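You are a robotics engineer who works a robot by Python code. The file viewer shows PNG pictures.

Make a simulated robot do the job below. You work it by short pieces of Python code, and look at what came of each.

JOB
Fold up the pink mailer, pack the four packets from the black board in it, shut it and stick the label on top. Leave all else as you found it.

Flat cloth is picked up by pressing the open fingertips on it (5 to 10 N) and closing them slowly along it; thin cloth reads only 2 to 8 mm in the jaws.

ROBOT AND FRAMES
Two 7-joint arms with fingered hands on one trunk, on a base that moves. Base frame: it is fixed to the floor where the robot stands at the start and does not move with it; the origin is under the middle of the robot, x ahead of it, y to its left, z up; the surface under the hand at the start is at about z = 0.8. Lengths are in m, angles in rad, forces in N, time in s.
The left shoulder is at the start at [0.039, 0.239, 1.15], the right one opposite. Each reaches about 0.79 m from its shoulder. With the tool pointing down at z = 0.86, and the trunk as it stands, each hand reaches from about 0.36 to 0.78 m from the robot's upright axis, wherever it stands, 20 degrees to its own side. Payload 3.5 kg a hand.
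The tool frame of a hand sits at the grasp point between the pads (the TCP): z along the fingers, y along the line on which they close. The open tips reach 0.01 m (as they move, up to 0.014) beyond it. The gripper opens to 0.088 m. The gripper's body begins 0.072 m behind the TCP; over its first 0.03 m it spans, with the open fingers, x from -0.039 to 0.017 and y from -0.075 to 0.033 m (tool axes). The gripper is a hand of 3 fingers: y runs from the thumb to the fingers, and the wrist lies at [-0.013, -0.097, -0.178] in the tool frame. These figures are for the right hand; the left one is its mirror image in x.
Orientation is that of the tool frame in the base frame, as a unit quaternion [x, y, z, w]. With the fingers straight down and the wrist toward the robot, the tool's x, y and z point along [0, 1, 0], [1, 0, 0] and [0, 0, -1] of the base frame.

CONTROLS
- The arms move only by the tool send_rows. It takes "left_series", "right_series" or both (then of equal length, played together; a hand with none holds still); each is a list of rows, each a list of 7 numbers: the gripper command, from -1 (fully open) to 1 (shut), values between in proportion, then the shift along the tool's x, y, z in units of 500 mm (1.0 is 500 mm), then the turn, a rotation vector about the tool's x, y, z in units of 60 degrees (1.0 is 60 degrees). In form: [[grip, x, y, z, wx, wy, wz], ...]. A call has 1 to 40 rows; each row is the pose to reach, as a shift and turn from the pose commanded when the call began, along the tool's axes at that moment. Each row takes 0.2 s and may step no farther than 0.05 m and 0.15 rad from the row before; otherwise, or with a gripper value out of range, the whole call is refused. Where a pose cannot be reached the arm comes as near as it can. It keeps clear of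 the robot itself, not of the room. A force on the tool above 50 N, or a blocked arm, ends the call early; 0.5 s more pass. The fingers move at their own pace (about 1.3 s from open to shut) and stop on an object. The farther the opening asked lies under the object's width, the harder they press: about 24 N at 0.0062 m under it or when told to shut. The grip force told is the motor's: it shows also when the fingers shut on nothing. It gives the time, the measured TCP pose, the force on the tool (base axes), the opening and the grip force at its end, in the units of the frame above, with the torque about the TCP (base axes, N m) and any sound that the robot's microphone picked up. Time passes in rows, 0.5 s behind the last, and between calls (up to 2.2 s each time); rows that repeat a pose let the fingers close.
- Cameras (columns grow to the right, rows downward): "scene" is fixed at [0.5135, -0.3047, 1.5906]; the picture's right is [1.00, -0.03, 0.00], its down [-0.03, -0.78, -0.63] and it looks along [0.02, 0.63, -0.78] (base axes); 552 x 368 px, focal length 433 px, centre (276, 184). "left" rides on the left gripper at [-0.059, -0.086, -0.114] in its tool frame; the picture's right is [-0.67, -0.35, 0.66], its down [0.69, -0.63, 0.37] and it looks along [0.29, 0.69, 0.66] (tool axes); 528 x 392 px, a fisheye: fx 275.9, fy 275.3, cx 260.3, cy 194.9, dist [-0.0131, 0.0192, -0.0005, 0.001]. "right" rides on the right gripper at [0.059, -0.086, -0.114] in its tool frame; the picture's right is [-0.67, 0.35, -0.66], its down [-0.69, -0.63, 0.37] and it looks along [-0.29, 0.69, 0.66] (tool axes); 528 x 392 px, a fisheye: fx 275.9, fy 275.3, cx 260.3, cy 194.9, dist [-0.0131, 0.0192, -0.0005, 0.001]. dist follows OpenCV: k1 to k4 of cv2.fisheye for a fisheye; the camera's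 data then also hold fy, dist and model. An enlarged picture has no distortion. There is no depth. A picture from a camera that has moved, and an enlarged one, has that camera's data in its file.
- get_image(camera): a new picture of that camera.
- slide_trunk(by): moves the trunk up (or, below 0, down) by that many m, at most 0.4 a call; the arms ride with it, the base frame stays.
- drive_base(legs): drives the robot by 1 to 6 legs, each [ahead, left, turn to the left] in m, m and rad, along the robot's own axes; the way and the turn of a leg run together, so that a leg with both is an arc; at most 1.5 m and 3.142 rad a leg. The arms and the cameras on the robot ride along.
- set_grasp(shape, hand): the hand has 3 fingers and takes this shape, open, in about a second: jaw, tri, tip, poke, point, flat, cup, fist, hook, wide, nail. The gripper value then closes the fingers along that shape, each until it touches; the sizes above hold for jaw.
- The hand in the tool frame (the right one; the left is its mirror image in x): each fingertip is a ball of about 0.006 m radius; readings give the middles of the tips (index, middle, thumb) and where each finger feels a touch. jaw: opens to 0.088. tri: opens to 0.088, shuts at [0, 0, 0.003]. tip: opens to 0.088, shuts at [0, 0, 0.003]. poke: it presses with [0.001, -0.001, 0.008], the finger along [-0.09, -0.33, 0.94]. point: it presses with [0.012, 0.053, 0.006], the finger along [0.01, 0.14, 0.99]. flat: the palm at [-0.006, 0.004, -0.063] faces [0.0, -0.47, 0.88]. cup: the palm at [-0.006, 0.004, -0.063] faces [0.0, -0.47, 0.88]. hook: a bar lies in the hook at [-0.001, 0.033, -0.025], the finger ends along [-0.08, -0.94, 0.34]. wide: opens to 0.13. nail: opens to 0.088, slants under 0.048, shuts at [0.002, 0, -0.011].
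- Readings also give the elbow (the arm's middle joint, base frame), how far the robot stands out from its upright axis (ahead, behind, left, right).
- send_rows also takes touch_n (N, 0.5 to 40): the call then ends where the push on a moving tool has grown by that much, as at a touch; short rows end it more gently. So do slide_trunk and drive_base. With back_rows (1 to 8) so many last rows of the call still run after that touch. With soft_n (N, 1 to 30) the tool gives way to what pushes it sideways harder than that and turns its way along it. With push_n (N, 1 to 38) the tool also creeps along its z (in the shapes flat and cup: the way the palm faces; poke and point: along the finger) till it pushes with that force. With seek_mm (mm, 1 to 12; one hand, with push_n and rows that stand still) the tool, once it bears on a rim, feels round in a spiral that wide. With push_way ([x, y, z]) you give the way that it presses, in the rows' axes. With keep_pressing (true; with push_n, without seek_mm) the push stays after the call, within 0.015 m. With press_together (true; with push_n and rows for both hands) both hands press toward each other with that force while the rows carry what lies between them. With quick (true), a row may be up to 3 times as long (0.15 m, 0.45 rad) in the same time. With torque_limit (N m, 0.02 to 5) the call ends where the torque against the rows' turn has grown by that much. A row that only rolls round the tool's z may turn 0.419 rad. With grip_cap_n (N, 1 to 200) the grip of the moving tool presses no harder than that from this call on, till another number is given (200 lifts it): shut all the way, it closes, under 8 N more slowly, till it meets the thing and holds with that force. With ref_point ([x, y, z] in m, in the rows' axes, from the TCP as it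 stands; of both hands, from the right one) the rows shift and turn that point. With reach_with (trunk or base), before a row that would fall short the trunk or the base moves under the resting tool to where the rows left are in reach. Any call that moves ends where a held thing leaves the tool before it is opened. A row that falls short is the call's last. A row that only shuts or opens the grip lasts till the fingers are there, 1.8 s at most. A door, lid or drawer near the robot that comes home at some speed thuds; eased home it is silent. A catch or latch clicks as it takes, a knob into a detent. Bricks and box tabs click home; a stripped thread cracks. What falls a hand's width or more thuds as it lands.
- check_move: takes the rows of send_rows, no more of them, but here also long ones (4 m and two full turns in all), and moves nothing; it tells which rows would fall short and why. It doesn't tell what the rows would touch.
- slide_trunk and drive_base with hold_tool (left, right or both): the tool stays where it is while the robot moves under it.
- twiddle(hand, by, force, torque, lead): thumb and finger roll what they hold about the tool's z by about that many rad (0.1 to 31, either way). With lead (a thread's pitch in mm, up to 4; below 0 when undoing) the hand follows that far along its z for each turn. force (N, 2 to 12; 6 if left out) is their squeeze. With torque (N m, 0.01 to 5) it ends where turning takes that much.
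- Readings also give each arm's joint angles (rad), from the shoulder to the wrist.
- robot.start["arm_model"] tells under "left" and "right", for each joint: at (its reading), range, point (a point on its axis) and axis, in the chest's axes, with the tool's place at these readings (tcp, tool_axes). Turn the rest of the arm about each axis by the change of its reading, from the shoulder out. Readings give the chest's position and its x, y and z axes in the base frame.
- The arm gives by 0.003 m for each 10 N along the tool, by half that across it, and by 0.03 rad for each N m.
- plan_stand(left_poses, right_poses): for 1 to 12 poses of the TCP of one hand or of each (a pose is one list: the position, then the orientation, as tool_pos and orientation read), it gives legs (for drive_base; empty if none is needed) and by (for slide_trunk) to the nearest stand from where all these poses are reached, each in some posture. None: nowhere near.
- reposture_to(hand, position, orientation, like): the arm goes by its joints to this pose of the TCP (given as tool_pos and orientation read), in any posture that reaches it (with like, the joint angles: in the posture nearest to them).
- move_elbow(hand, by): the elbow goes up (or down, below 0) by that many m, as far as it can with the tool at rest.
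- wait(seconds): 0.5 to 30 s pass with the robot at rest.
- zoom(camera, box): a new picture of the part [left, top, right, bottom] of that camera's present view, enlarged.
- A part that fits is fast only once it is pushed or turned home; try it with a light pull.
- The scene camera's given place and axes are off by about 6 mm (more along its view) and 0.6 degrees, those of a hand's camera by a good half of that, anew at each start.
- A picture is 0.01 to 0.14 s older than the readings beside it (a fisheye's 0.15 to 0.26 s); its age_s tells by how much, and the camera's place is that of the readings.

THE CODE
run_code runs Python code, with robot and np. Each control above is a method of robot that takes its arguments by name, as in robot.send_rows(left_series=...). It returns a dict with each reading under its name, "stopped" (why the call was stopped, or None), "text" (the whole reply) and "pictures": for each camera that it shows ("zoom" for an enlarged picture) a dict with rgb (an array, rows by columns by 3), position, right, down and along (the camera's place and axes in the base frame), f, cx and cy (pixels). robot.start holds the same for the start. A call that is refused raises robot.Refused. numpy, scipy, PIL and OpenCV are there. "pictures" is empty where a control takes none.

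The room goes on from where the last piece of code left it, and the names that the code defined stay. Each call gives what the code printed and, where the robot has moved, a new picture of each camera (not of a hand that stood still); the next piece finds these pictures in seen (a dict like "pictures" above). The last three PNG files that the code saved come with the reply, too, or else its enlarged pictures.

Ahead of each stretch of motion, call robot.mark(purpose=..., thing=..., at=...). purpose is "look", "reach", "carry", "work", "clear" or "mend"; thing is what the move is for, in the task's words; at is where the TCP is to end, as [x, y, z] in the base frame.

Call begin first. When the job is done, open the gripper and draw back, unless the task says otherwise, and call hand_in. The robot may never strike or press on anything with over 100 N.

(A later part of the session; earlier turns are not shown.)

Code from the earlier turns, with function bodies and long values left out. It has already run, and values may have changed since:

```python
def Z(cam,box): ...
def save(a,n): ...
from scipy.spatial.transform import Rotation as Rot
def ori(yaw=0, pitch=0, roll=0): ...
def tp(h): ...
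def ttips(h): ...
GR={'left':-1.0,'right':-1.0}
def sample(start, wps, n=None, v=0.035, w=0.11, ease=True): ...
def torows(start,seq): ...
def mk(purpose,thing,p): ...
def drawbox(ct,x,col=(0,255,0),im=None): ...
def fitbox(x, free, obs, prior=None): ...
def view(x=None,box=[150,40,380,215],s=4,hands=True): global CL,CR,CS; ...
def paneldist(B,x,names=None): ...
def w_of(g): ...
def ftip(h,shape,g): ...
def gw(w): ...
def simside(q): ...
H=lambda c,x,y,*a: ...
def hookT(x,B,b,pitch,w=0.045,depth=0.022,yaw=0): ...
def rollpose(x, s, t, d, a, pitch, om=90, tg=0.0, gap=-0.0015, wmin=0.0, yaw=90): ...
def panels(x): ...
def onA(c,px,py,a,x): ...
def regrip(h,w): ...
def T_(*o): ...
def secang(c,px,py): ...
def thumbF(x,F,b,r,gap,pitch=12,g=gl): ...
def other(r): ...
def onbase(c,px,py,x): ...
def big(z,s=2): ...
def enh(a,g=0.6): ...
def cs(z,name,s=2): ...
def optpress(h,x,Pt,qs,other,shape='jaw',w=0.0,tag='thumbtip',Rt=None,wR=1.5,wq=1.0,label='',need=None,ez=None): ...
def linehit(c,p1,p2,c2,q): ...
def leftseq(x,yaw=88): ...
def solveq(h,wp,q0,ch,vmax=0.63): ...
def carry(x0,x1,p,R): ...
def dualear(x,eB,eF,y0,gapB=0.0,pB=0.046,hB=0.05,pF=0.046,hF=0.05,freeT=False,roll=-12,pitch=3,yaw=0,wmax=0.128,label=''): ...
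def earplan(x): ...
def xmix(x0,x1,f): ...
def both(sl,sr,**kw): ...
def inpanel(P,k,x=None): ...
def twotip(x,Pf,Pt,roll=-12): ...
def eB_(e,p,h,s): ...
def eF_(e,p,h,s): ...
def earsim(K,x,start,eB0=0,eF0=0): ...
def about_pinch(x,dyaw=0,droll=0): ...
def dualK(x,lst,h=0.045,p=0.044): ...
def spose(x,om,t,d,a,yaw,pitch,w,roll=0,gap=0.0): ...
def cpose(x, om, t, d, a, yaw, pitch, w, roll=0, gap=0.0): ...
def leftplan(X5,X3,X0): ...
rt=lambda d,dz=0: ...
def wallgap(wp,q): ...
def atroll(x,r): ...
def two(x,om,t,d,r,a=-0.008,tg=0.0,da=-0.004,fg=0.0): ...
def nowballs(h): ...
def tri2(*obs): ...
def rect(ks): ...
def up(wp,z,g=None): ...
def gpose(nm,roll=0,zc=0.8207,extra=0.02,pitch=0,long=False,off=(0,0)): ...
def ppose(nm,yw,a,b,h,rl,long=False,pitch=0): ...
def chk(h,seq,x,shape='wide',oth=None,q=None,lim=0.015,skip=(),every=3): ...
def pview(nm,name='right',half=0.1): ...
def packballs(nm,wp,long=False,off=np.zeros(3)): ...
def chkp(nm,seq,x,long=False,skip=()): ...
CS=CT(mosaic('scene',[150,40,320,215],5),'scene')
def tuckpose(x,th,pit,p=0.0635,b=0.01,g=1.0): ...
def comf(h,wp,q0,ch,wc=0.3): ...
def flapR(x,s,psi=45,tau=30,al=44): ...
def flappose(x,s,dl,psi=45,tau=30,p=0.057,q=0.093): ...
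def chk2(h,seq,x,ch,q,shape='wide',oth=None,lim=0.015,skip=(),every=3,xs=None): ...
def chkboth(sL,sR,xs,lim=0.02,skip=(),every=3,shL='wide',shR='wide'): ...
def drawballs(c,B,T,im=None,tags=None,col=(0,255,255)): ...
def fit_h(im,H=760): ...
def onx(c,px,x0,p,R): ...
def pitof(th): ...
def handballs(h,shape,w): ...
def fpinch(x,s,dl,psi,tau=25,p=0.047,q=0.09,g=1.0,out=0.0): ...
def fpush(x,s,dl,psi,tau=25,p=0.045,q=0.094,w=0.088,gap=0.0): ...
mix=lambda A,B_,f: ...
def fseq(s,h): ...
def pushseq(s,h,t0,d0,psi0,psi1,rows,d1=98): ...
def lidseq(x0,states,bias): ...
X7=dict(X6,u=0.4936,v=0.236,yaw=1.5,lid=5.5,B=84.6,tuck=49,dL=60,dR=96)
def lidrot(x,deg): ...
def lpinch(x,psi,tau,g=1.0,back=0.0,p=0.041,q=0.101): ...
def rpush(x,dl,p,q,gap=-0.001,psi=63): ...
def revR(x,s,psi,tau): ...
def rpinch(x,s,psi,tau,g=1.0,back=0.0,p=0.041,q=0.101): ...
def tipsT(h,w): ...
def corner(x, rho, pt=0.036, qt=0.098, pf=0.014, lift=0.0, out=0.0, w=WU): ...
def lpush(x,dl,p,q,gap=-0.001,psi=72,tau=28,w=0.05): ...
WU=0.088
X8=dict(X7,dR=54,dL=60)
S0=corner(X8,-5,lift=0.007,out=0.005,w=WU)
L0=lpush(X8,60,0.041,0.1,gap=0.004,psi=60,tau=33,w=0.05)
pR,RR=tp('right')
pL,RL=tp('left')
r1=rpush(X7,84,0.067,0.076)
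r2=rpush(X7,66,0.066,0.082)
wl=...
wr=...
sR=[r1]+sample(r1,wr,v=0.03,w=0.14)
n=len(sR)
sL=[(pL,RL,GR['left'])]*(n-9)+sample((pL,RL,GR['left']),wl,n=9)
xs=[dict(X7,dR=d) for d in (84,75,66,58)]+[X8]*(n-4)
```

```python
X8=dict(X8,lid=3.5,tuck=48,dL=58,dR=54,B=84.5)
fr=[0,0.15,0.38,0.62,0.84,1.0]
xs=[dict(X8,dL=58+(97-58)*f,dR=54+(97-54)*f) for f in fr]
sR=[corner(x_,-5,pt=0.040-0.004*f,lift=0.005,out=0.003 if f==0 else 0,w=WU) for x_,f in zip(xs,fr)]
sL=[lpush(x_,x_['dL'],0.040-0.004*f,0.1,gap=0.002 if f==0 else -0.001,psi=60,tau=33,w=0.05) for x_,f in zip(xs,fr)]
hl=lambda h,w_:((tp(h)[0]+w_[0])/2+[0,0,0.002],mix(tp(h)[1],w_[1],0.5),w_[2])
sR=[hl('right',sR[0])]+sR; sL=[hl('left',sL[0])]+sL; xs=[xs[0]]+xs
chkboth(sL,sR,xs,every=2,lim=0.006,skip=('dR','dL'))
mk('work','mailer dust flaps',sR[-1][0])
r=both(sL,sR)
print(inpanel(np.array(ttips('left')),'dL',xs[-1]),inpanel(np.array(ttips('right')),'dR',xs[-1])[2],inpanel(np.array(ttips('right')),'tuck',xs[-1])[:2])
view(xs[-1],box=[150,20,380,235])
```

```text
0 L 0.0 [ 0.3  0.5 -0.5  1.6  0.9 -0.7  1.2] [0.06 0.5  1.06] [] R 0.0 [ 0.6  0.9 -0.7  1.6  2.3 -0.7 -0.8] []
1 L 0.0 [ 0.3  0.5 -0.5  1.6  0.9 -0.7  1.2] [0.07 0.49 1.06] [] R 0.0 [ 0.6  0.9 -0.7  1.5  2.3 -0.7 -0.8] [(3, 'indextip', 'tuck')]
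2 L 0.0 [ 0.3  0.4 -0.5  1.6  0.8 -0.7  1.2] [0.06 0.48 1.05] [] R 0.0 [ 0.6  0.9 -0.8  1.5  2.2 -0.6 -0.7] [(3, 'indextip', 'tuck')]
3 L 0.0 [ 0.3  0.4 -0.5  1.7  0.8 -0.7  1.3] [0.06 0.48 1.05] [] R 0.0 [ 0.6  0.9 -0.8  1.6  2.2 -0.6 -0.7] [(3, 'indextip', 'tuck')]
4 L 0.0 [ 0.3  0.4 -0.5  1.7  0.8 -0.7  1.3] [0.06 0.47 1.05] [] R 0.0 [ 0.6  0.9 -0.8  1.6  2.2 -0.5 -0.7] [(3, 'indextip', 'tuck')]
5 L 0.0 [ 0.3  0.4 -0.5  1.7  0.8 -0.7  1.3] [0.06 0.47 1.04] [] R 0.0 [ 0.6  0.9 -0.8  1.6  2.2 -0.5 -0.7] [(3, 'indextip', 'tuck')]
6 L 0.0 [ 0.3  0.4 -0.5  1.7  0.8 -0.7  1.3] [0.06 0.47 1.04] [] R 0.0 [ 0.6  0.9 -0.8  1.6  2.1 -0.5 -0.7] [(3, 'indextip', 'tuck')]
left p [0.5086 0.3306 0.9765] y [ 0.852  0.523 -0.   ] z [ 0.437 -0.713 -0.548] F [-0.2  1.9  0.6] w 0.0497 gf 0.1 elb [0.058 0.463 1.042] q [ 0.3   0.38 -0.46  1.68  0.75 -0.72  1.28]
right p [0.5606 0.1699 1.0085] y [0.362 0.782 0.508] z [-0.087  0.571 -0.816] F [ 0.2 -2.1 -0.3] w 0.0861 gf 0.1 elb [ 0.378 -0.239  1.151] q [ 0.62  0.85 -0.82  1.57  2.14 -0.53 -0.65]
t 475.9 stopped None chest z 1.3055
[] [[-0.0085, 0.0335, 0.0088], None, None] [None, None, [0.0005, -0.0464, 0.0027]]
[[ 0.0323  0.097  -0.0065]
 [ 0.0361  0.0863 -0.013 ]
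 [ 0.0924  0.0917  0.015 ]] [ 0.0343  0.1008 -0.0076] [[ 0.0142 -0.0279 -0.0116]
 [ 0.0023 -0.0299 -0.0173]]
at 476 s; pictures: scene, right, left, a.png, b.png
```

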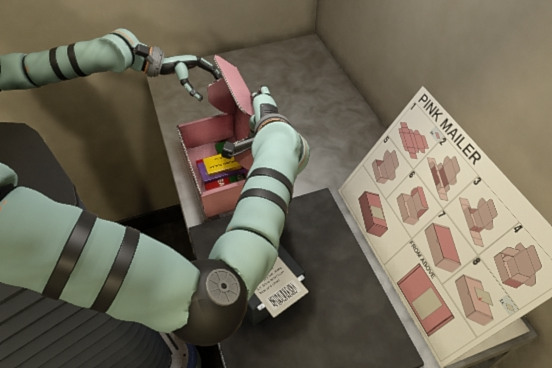

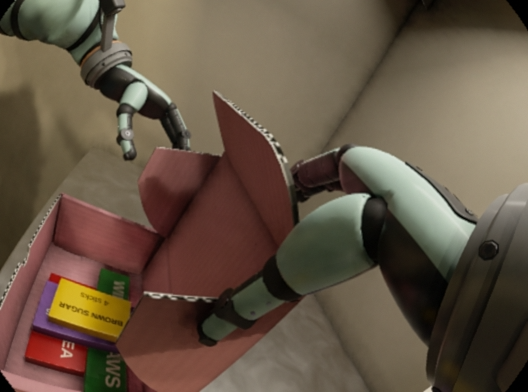

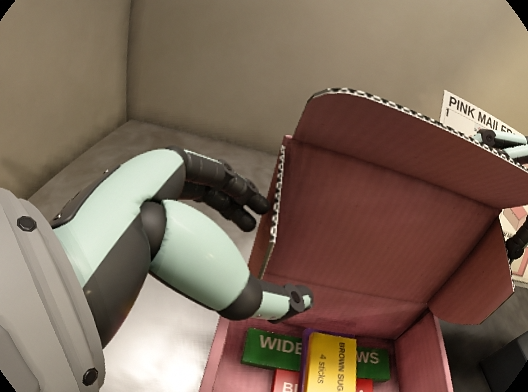

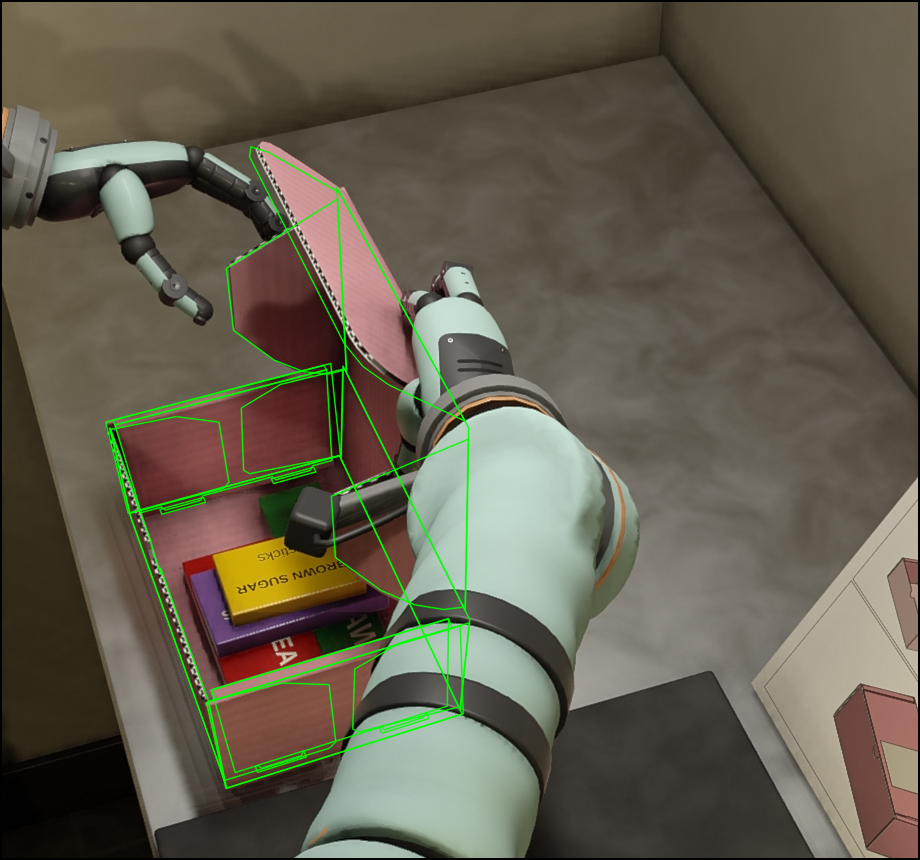

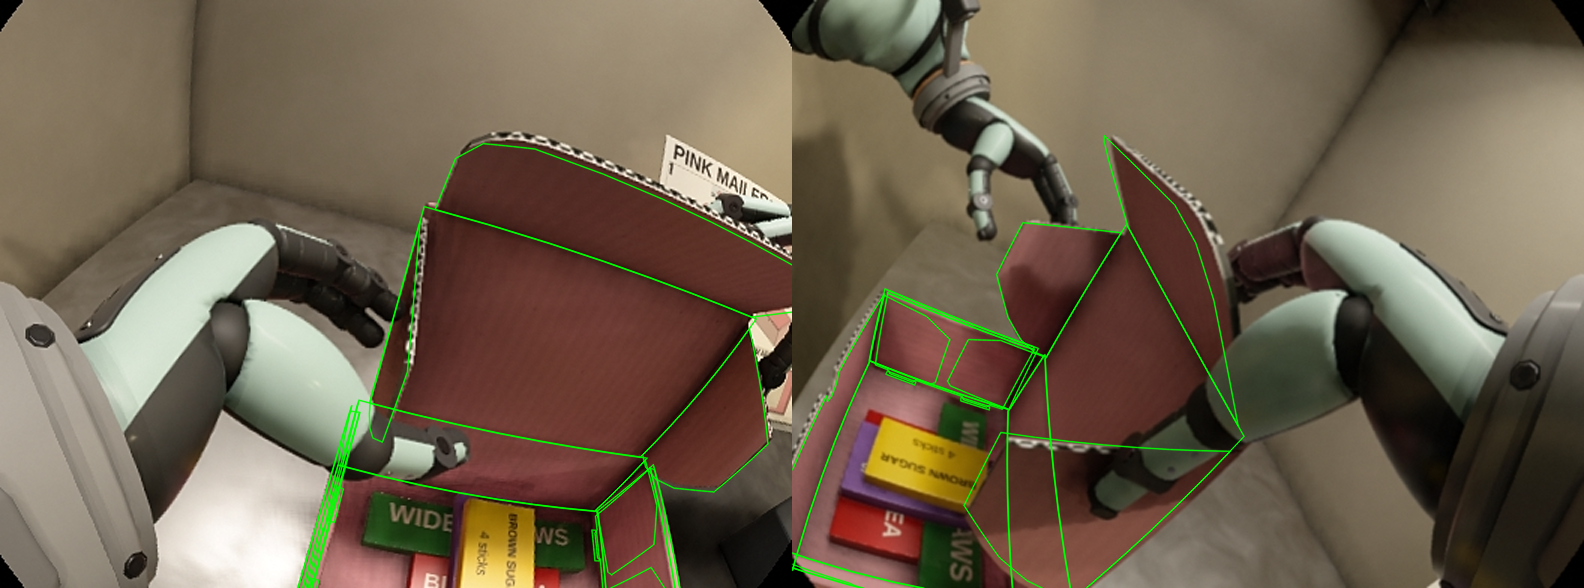

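```python
X9=dict(X8,dL=97,dR=97)
st=[(84.5,3.5,50),(85.2,4.5,55),(86.5,7,58),(88,11.5,60),(89,17.5,60),(89,24,60),(89,31,60),(89,38,60),(89,44,60),(89,49,60),(89,52,60)]
xs=[dict(X9,B=a,lid=b,tuck=c_) for a,b,c_ in st]
sR=[corner(x_,np.interp(x_['lid'],[3.5,52],[-5,23]),pt=0.036,pf=0.015,w=WU) for x_ in xs]
sL=[lpush(x_,97,0.036,0.1,psi=60,tau=33,w=0.05) for x_ in xs]
chkboth(sL,sR,xs,every=2,lim=0.008,skip=('dR','dL','tuck','lid'))
mk('work','mailer lid',sR[-1][0])
r=both(sL[:6],sR[:6])
print(inpanel(np.array(ttips('left')),'dL',xs[5])[0],inpanel(np.array(ttips('right')),'dR',xs[5])[2],inpanel(np.array(ttips('right')),'tuck',xs[5])[:2])
view(xs[5],box=[150,20,380,235])
```

```text
0 L 0.0 [ 0.3  0.4 -0.5  1.7  0.8 -0.7  1.3] [0.06 0.46 1.04] [] R 0.0 [ 0.6  0.8 -0.8  1.6  2.1 -0.5 -0.7] []
2 L 0.0 [ 0.3  0.4 -0.5  1.7  0.8 -0.7  1.3] [0.05 0.47 1.04] [] R 0.0 [ 0.6  0.8 -0.8  1.6  2.1 -0.5 -0.7] []
4 L 0.0 [ 0.2  0.4 -0.5  1.8  0.7 -0.7  1.3] [0.02 0.46 1.04] [] R 0.0 [ 0.5  0.8 -0.8  1.7  2.  -0.5 -0.9] []
6 L 0.0 [ 0.1  0.4 -0.5  1.8  0.7 -0.6  1.2] [0.   0.46 1.03] [] R 0.0 [ 0.4  0.8 -0.7  1.8  2.  -0.5 -1.1] []
8 L 0.0 [ 0.1  0.4 -0.5  1.8  0.7 -0.6  1.2] [-0.01  0.46  1.03] [] R 0.0 [ 0.3  0.7 -0.7  1.8  1.9 -0.5 -1.3] []
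10 L 0.0 [ 0.1  0.5 -0.5  1.7  0.7 -0.5  1.2] [-0.01  0.46  1.03] [] R 0.0 [ 0.2  0.7 -0.7  1.8  1.9 -0.5 -1.5] []
left p [0.4596 0.3302 0.9559] y [ 0.852  0.524 -0.002] z [ 0.439 -0.715 -0.544] F [-1.5  2.6  0.5] w 0.0496 gf 0.0 elb [0.014 0.465 1.031] q [ 0.15  0.42 -0.47  1.79  0.72 -0.68  1.26]
right p [0.4984 0.17   0.9883] y [0.087 0.799 0.595] z [ 0.094  0.588 -0.803] F [ 0.  -2.8  3.2] w 0.0865 gf 0.1 elb [ 0.335 -0.255  1.116] q [ 0.42  0.83 -0.76  1.76  2.   -0.45 -0.98]
t 478.0 stopped None chest z 1.3048
[] [[-0.0089, 0.0312, 0.0085], None, None] [[0.0059, 0.0439, 0.0057], [-0.0072, 0.0412, 0.0074], [0.0014, -0.0534, 0.0024]]
[ 0.0374  0.1011 -0.0069] [ 0.0378  0.0984 -0.014 ] [[ 0.0155 -0.0279 -0.0067]
 [ 0.0018 -0.0298 -0.0064]]
at 479 s; pictures: scene, right, left, a.png, b.png
```

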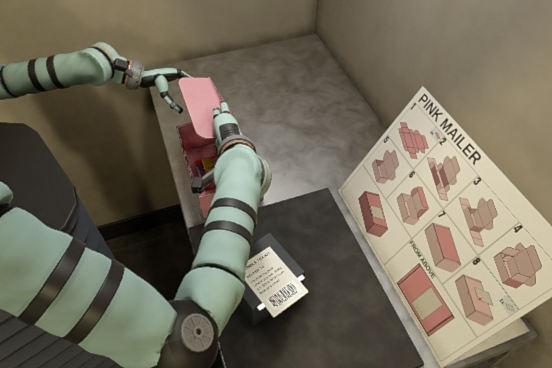

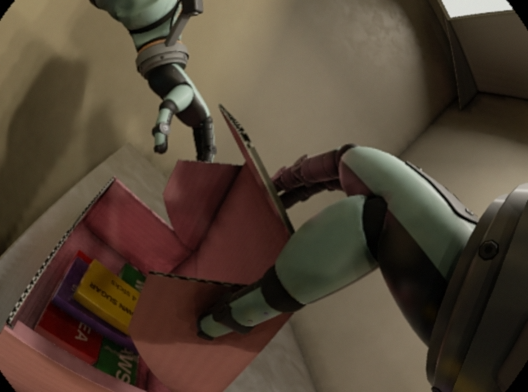

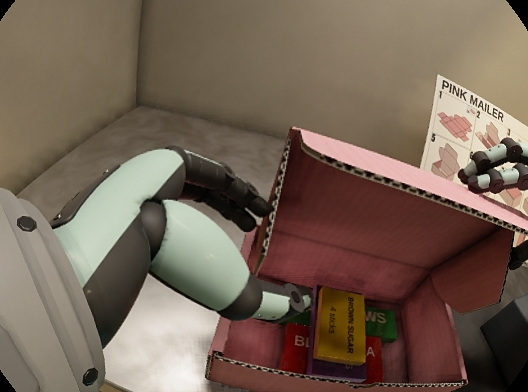

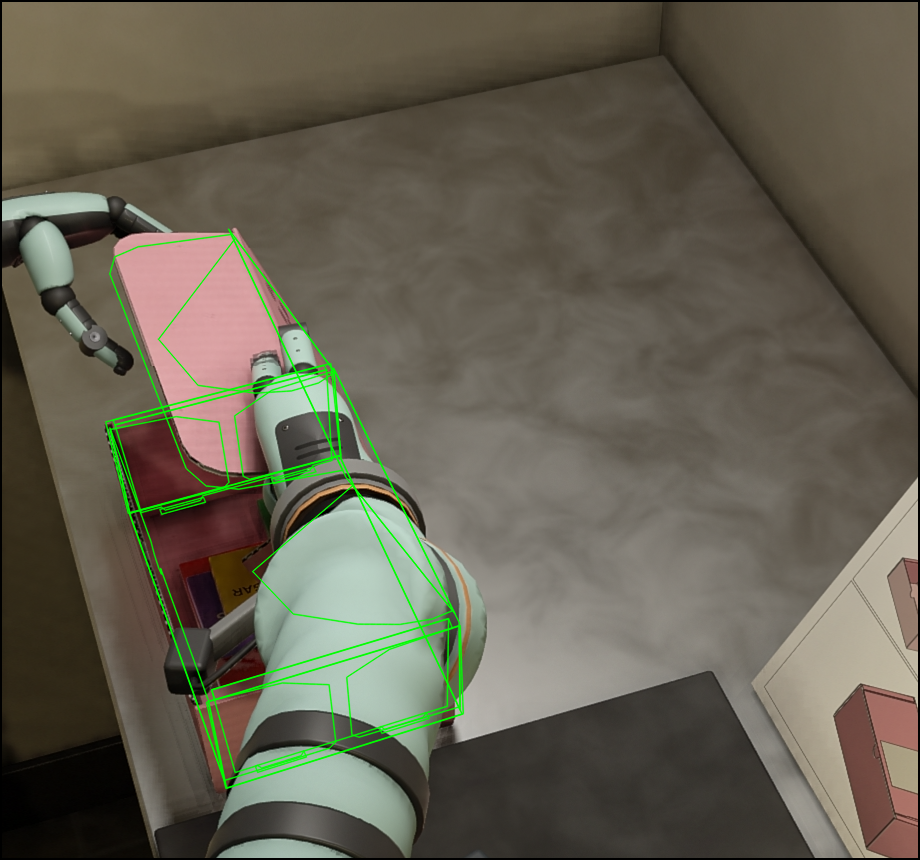

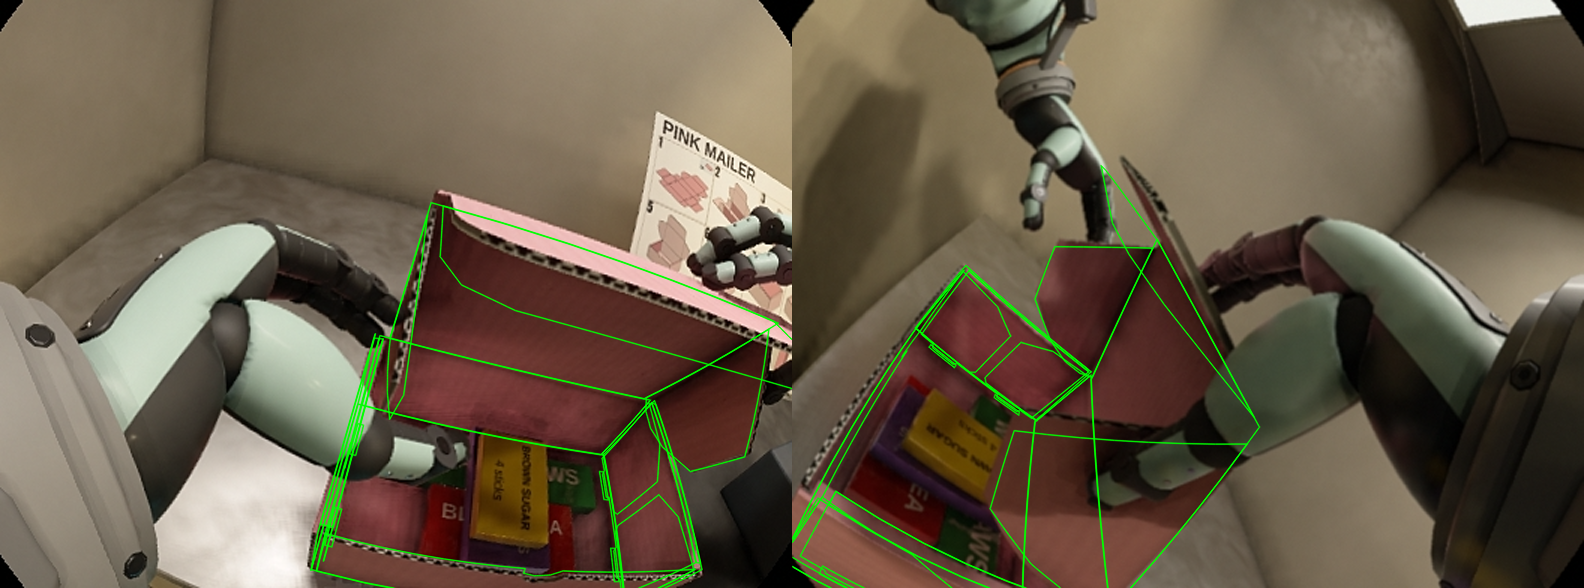

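```python
cL=cs(Z('left',[190,90,528,392]),'left',2); cR=cs(Z('right',[0,80,320,392]),'right',2)
save(enh(cL['rgb'],0.7),'a.png'); save(enh(cR['rgb'],0.7),'b.png'); save(enh(CS['rgb'],0.8),'c.png'); pR,RR=tp('right'); print([(RR.T@(np.array(t)-pR)).round(4) for t in ttips('right')])
```

```text
[array([0.0043, 0.0452, 0.0026]), array([-0.0094,  0.044 ,  0.0045]), array([ 0.0001, -0.0568, -0.0018])]
at 479 s; pictures: a.png, b.png, c.png
```

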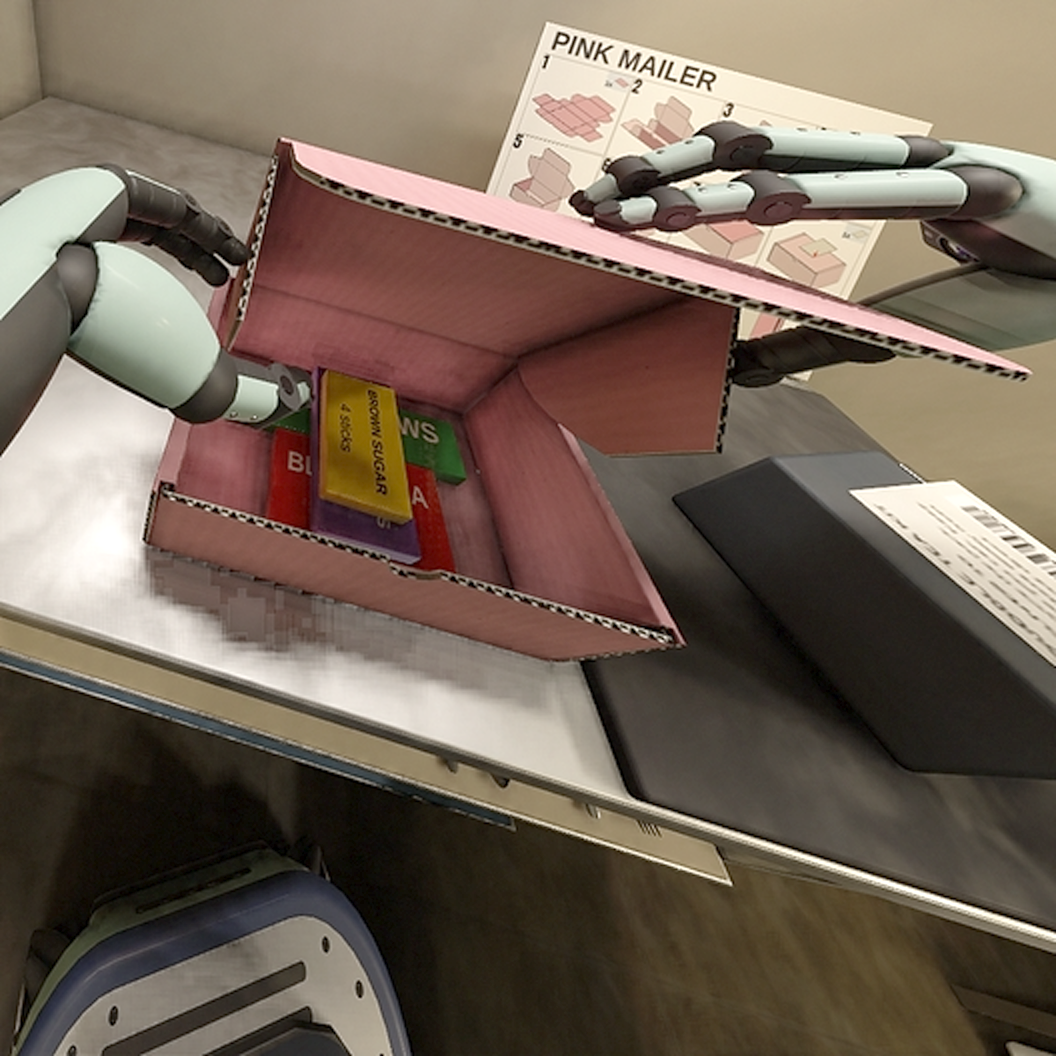

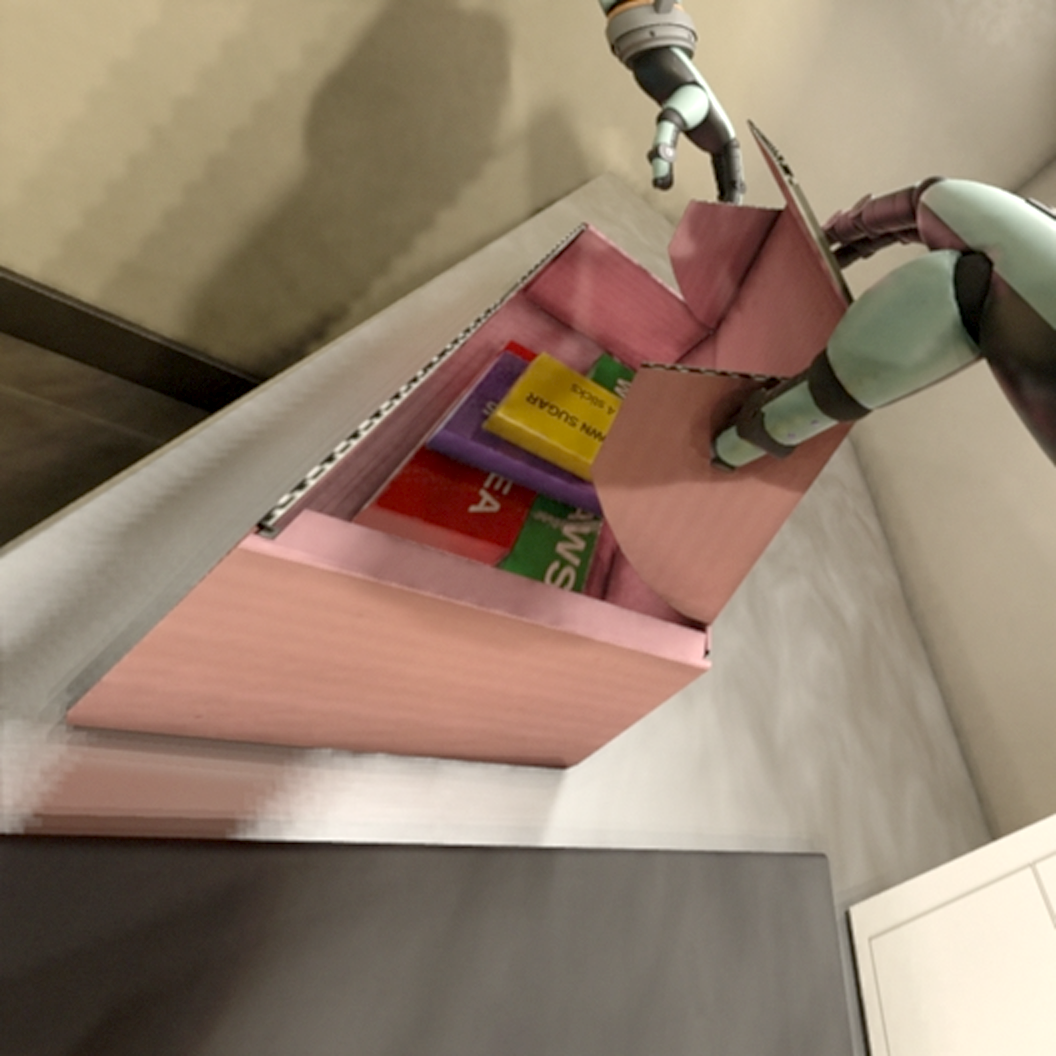

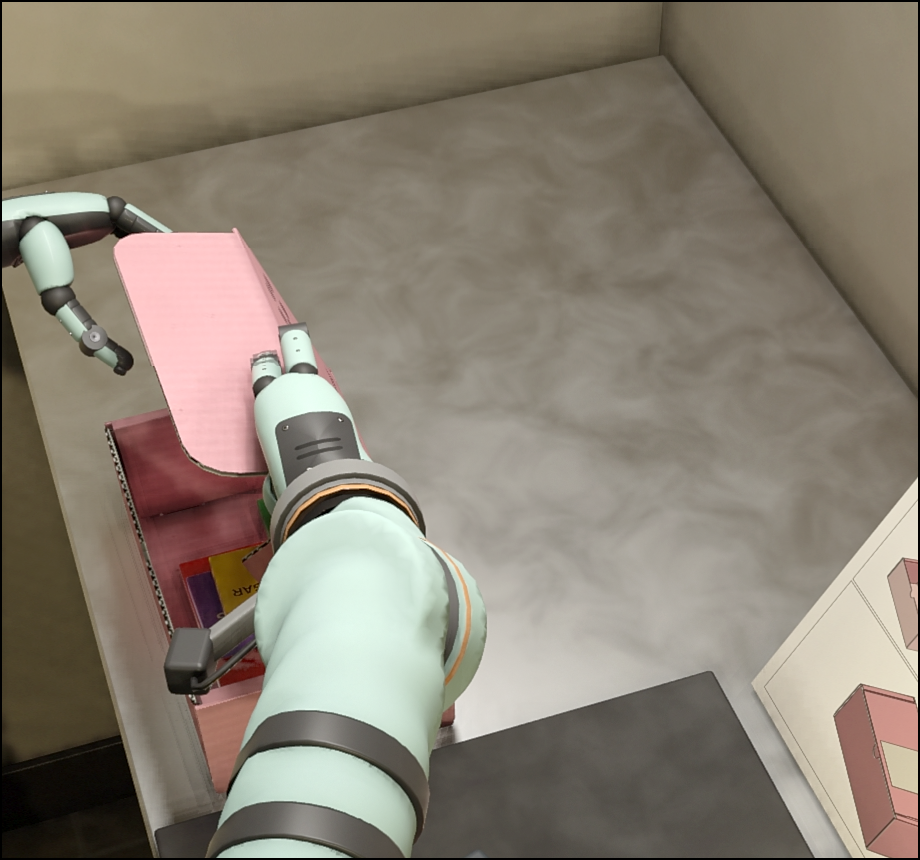

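```python
obs=[(cL,165,490,'F',0.0763,0.11),(cL,672,637,'F',0.0763,-0.11),(cL,465,412,'base',0.0698,-0.1035),(cL,517,356,'lid',0,-0.101),(cL,716,453,'dR',0.069,0.103),(cL,606,455,'dR',0.069,0.059),(cL,243,318,'dL',0.069,0.103),(cL,280,143,'lid',0.1345,0.103),(cL,232,351,'dL',0.069,0.059),
(cR,268,528,'F',0.0763,-0.11),(cR,584,227,'F',0.0763,0.11),(cR,784,208,'lid',0.1345,0.103),(cR,718,326,'lid',0,0.101),(cR,641,366,'dR',0.069,0.103,-0.002),(cR,593,470,'dR',0.069,0.059,-0.002),(cR,691,203,'dL',0.069,0.103),(cR,668,252,'dL',0.069,0.059),(cR,68,722,'base',-0.0705,-0.1163,-0.003),(cR,566,768,'base',0.0705,-0.1163,-0.003),
(CS,109,430,'F',0.0763,0.11),(CS,195,699,'F',0.0763,-0.11),(CS,244,562,'dR',0.069,0.103),(CS,236,230,'lid',0.1345,0.103,-0.003),(CS,115,248,'tuck',0.069,0.085,-0.002),(CS,190,459,'tuck',0.069,-0.085,-0.002)]
X10=fitbox(dict(xs[5],tuck=52),['u','v','yaw','B','lid','tuck','dL','dR'],obs,prior={'B':(88,3)})
print(inpanel(np.array(ttips('left')),'dL',X10)[0],inpanel(np.array(ttips('right')),'dR',X10)[2],inpanel(np.array(ttips('right')),'tuck',X10)[:2])
B,T=nowballs('right'); D=paneldist(B,X10); print(sorted((round(v[T==t].min()*1000),t,k) for k,v in D.items() for t in set(T) if v[T==t].min()<0.008))
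save(np.hstack([fit_h(drawbox(cL,X10),780),fit_h(drawbox(cR,X10),780)]),'a.png')
```

```text
{'u': 0.4905, 'v': 0.2346, 'z': 0.8032, 'yaw': 0.2, 'F': 90.5, 'pitch': 0, 'roll': 0, 'B': 89.4, 'lid': 21.4, 'eBR': 90, 'eFR': 90, 'oR': 90, 'tR': 180, 'tuck': 56.7, 't1R': 76, 'oL': 90, 'eBL': 90, 'eFL': 90, 'tL': 180, 't1L': 78, 'dL': 94.6, 'dR': 101.3} res mm [0.9 2.5 5.  1.7 0.9 1.5 1.8 0.5 0.9 1.4 1.2 5.3 7.1 1.2 0.  0.6 0.5 1.4 1.8 1.6 1.8 0.8 3.9 0.6 1.8]
[ 0.0403  0.0991 -0.0068] [ 0.0349  0.0946 -0.0151] [[ 0.0162 -0.0264 -0.0031]
 [ 0.0025 -0.028  -0.0042]]
[(-2, np.str_('indextip'), 'tuck'), (-1, np.str_('thumbtip'), 'dR'), (1, np.str_('middletip'), 'tuck'), (3, np.str_('thumb'), 'dR'), (4, np.str_('middletip'), 'lid'), (6, np.str_('index'), 'tuck')]
at 479 s; pictures: a.png
```

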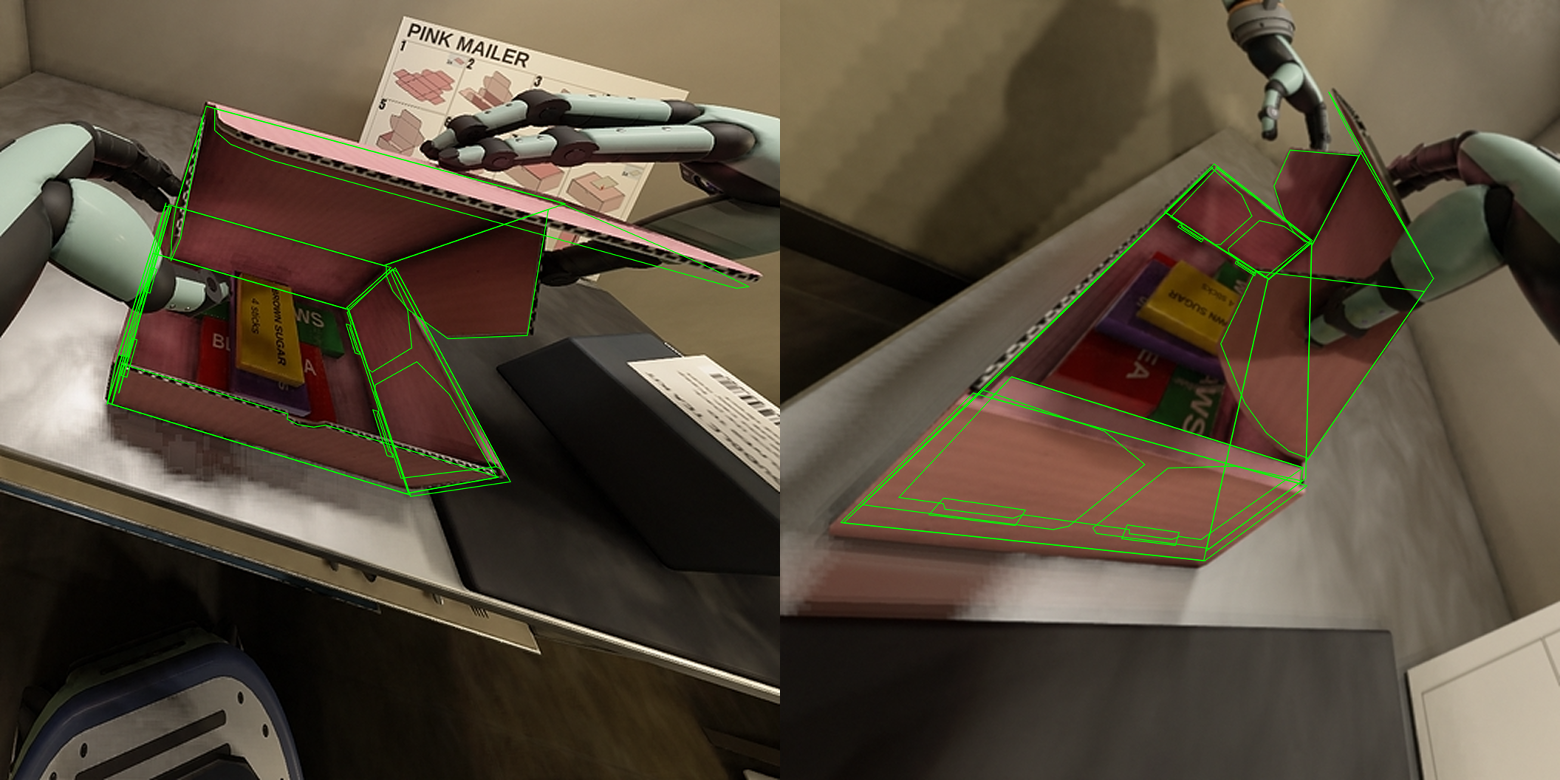

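```python
X10=dict(X10,lid=22,tuck=56,dR=99)
rho=lambda l:np.interp(l,[22,53],[6.8,23])
cur=corner(X10,rho(22),pt=0.036,pf=0.016,w=WU); curL=lpush(X10,95,0.040,0.099,psi=58.7,tau=33,w=0.05)
oR=tp('right')[0]-cur[0]; oL=tp('left')[0]-curL[0]; dRr=tp('right')[1]@cur[1].T; print(oR,oL,Rot.from_matrix(dRr).magnitude())
xs=[dict(X10,lid=l) for l in (26,33,40,46,50.5,53)]
sR=[(lambda w_:(w_[0]+oR,dRr@w_[1],GR['right']))(corner(x_,rho(x_['lid']),pt=0.036,pf=0.016,w=WU)) for x_ in xs]
sL=[(lambda w_:(w_[0]+oL,tp('left')[1],GR['left']))(lpush(x_,95,np.interp(x_['lid'],[22,53],[0.040,0.037]),np.interp(x_['lid'],[22,53],[0.099,0.102]),psi=58.7,tau=33,w=0.05)) for x_ in xs]
chkboth(sL,sR,xs,every=2,lim=0.01,skip=('dR','dL','lid'))
r=both(sL,sR)
view(xs[-1],box=[150,40,380,235])
```

```text
[ 0.0012  0.001  -0.0003] [0.0015 0.0007 0.0003] 0.02919905363089481
0 L 0.0 [ 0.1  0.4 -0.5  1.8  0.7 -0.7  1.2] [0.01 0.46 1.03] [] R 0.0 [ 0.4  0.8 -0.8  1.8  2.  -0.4 -1. ] [(-2, 'indextip', 'tuck'), (1, 'middletip', 'tuck'), (7, 'index', 'tuck')]
1 L 0.0 [ 0.1  0.4 -0.5  1.8  0.7 -0.6  1.2] [-0.    0.46  1.03] [] R 0.0 [ 0.3  0.8 -0.7  1.8  2.  -0.4 -1.1] [(-2, 'indextip', 'tuck'), (1, 'middletip', 'tuck'), (7, 'index', 'tuck')]
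2 L 0.0 [ 0.1  0.4 -0.5  1.8  0.7 -0.6  1.2] [-0.01  0.46  1.03] [] R 0.0 [ 0.3  0.8 -0.7  1.8  1.9 -0.5 -1.3] [(-2, 'indextip', 'tuck'), (0, 'middletip', 'tuck'), (7, 'index', 'tuck')]
3 L 0.0 [ 0.1  0.4 -0.5  1.8  0.7 -0.5  1.2] [-0.01  0.46  1.03] [] R 0.0 [ 0.2  0.7 -0.7  1.8  1.9 -0.5 -1.4] [(-2, 'indextip', 'tuck'), (0, 'middletip', 'tuck'), (7, 'index', 'tuck')]
4 L 0.0 [ 0.1  0.4 -0.5  1.7  0.7 -0.5  1.2] [-0.01  0.46  1.03] [] R 0.0 [ 0.2  0.7 -0.7  1.8  1.9 -0.5 -1.5] [(-2, 'indextip', 'tuck'), (-1, 'middletip', 'tuck'), (7, 'index', 'tuck')]
5 L 0.0 [ 0.1  0.4 -0.5  1.7  0.7 -0.5  1.2] [-0.02  0.46  1.03] [(8, 'thumb', 'tuck')] R 0.0 [ 0.2  0.7 -0.7  1.8  1.9 -0.5 -1.5] [(-2, 'indextip', 'tuck'), (-1, 'middletip', 'tuck'), (7, 'index', 'tuck')]
left p [0.4295 0.331  0.9121] y [ 0.852  0.524 -0.002] z [ 0.439 -0.715 -0.544] F [-0.6  0.1  0.2] w 0.0497 gf 0.1 elb [-0.016  0.46   1.029] q [ 0.07  0.45 -0.52  1.74  0.7  -0.51  1.16]
right p [0.451  0.1696 0.9389] y [-0.233  0.794  0.561] z [ 0.301  0.607 -0.735] F [-1.3 -0.   2.1] w 0.0787 gf 0.0 elb [ 0.274 -0.252  1.069] q [ 0.19  0.68 -0.66  1.78  1.93 -0.52 -1.5 ]
t 480.4 stopped None chest z 1.3047
[] [[-0.0074, 0.03, 0.008], None, None] [[0.0053, 0.0411, 0.0064], None, [-0.0004, -0.0437, 0.0046]]
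at 481 s; pictures: scene, right, left, a.png, b.png
```

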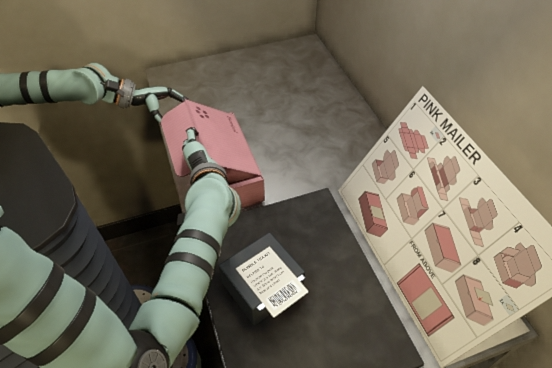

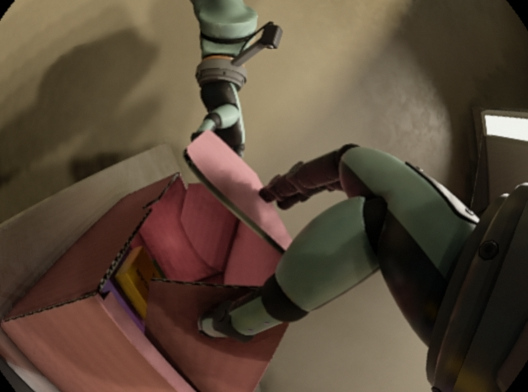

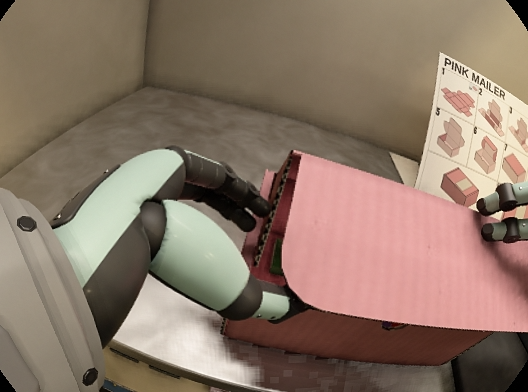

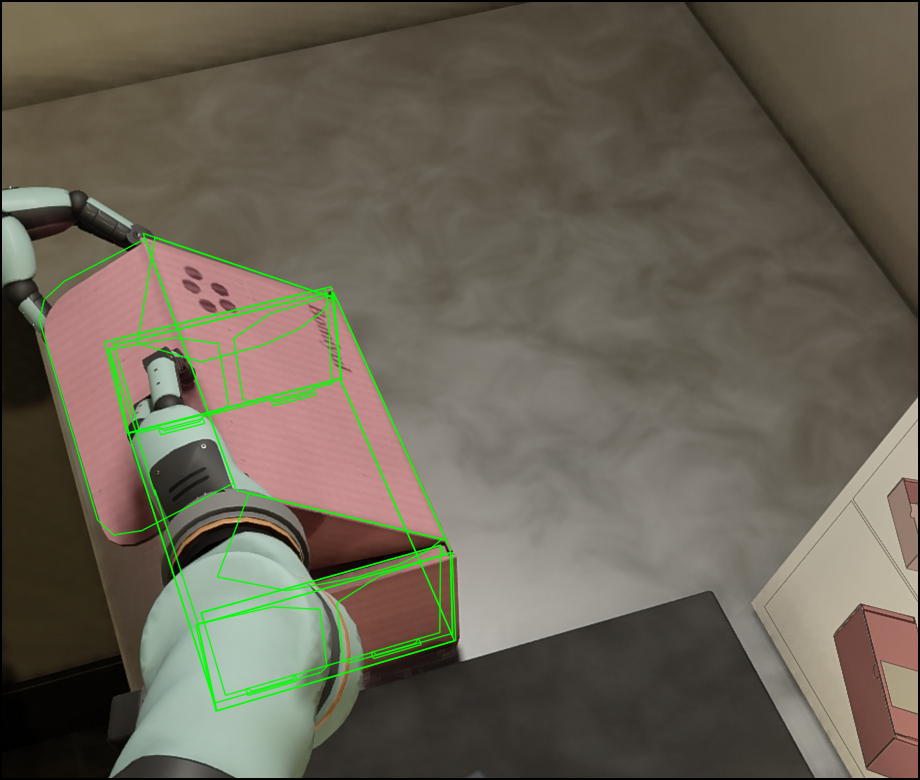

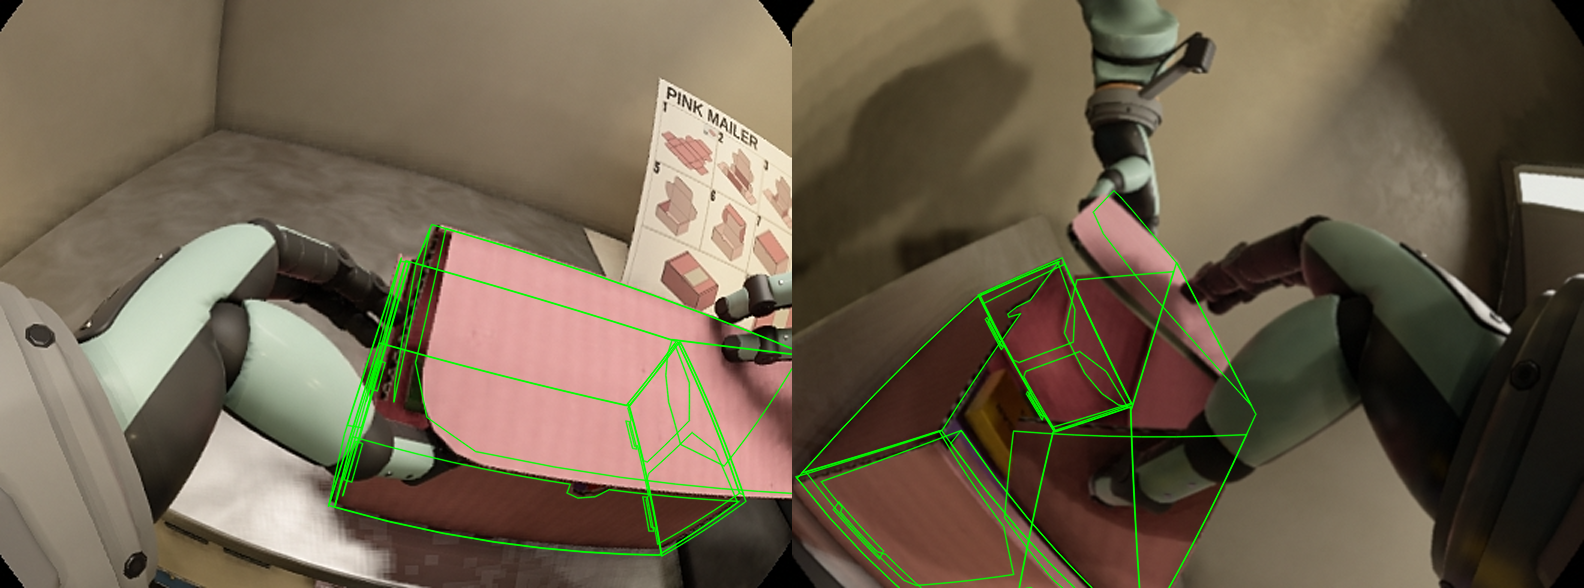

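```python
cL=cs(Z('left',[200,130,528,392]),'left',2); cR=cs(Z('right',[0,110,320,392]),'right',2)
save(enh(cL['rgb'],0.7),'a.png'); save(enh(cR['rgb'],0.6),'b.png'); save(enh(CS['rgb'],0.9),'c.png'); pR,RR=tp('right'); print([(RR.T@(np.array(t)-pR)).round(4) for t in ttips('right')])
```

```text
[array([0.0051, 0.0426, 0.0034]), array([-0.0095,  0.0499,  0.0026]), array([-0.    , -0.0476,  0.001 ])]
at 481 s; pictures: a.png, b.png, c.png
```

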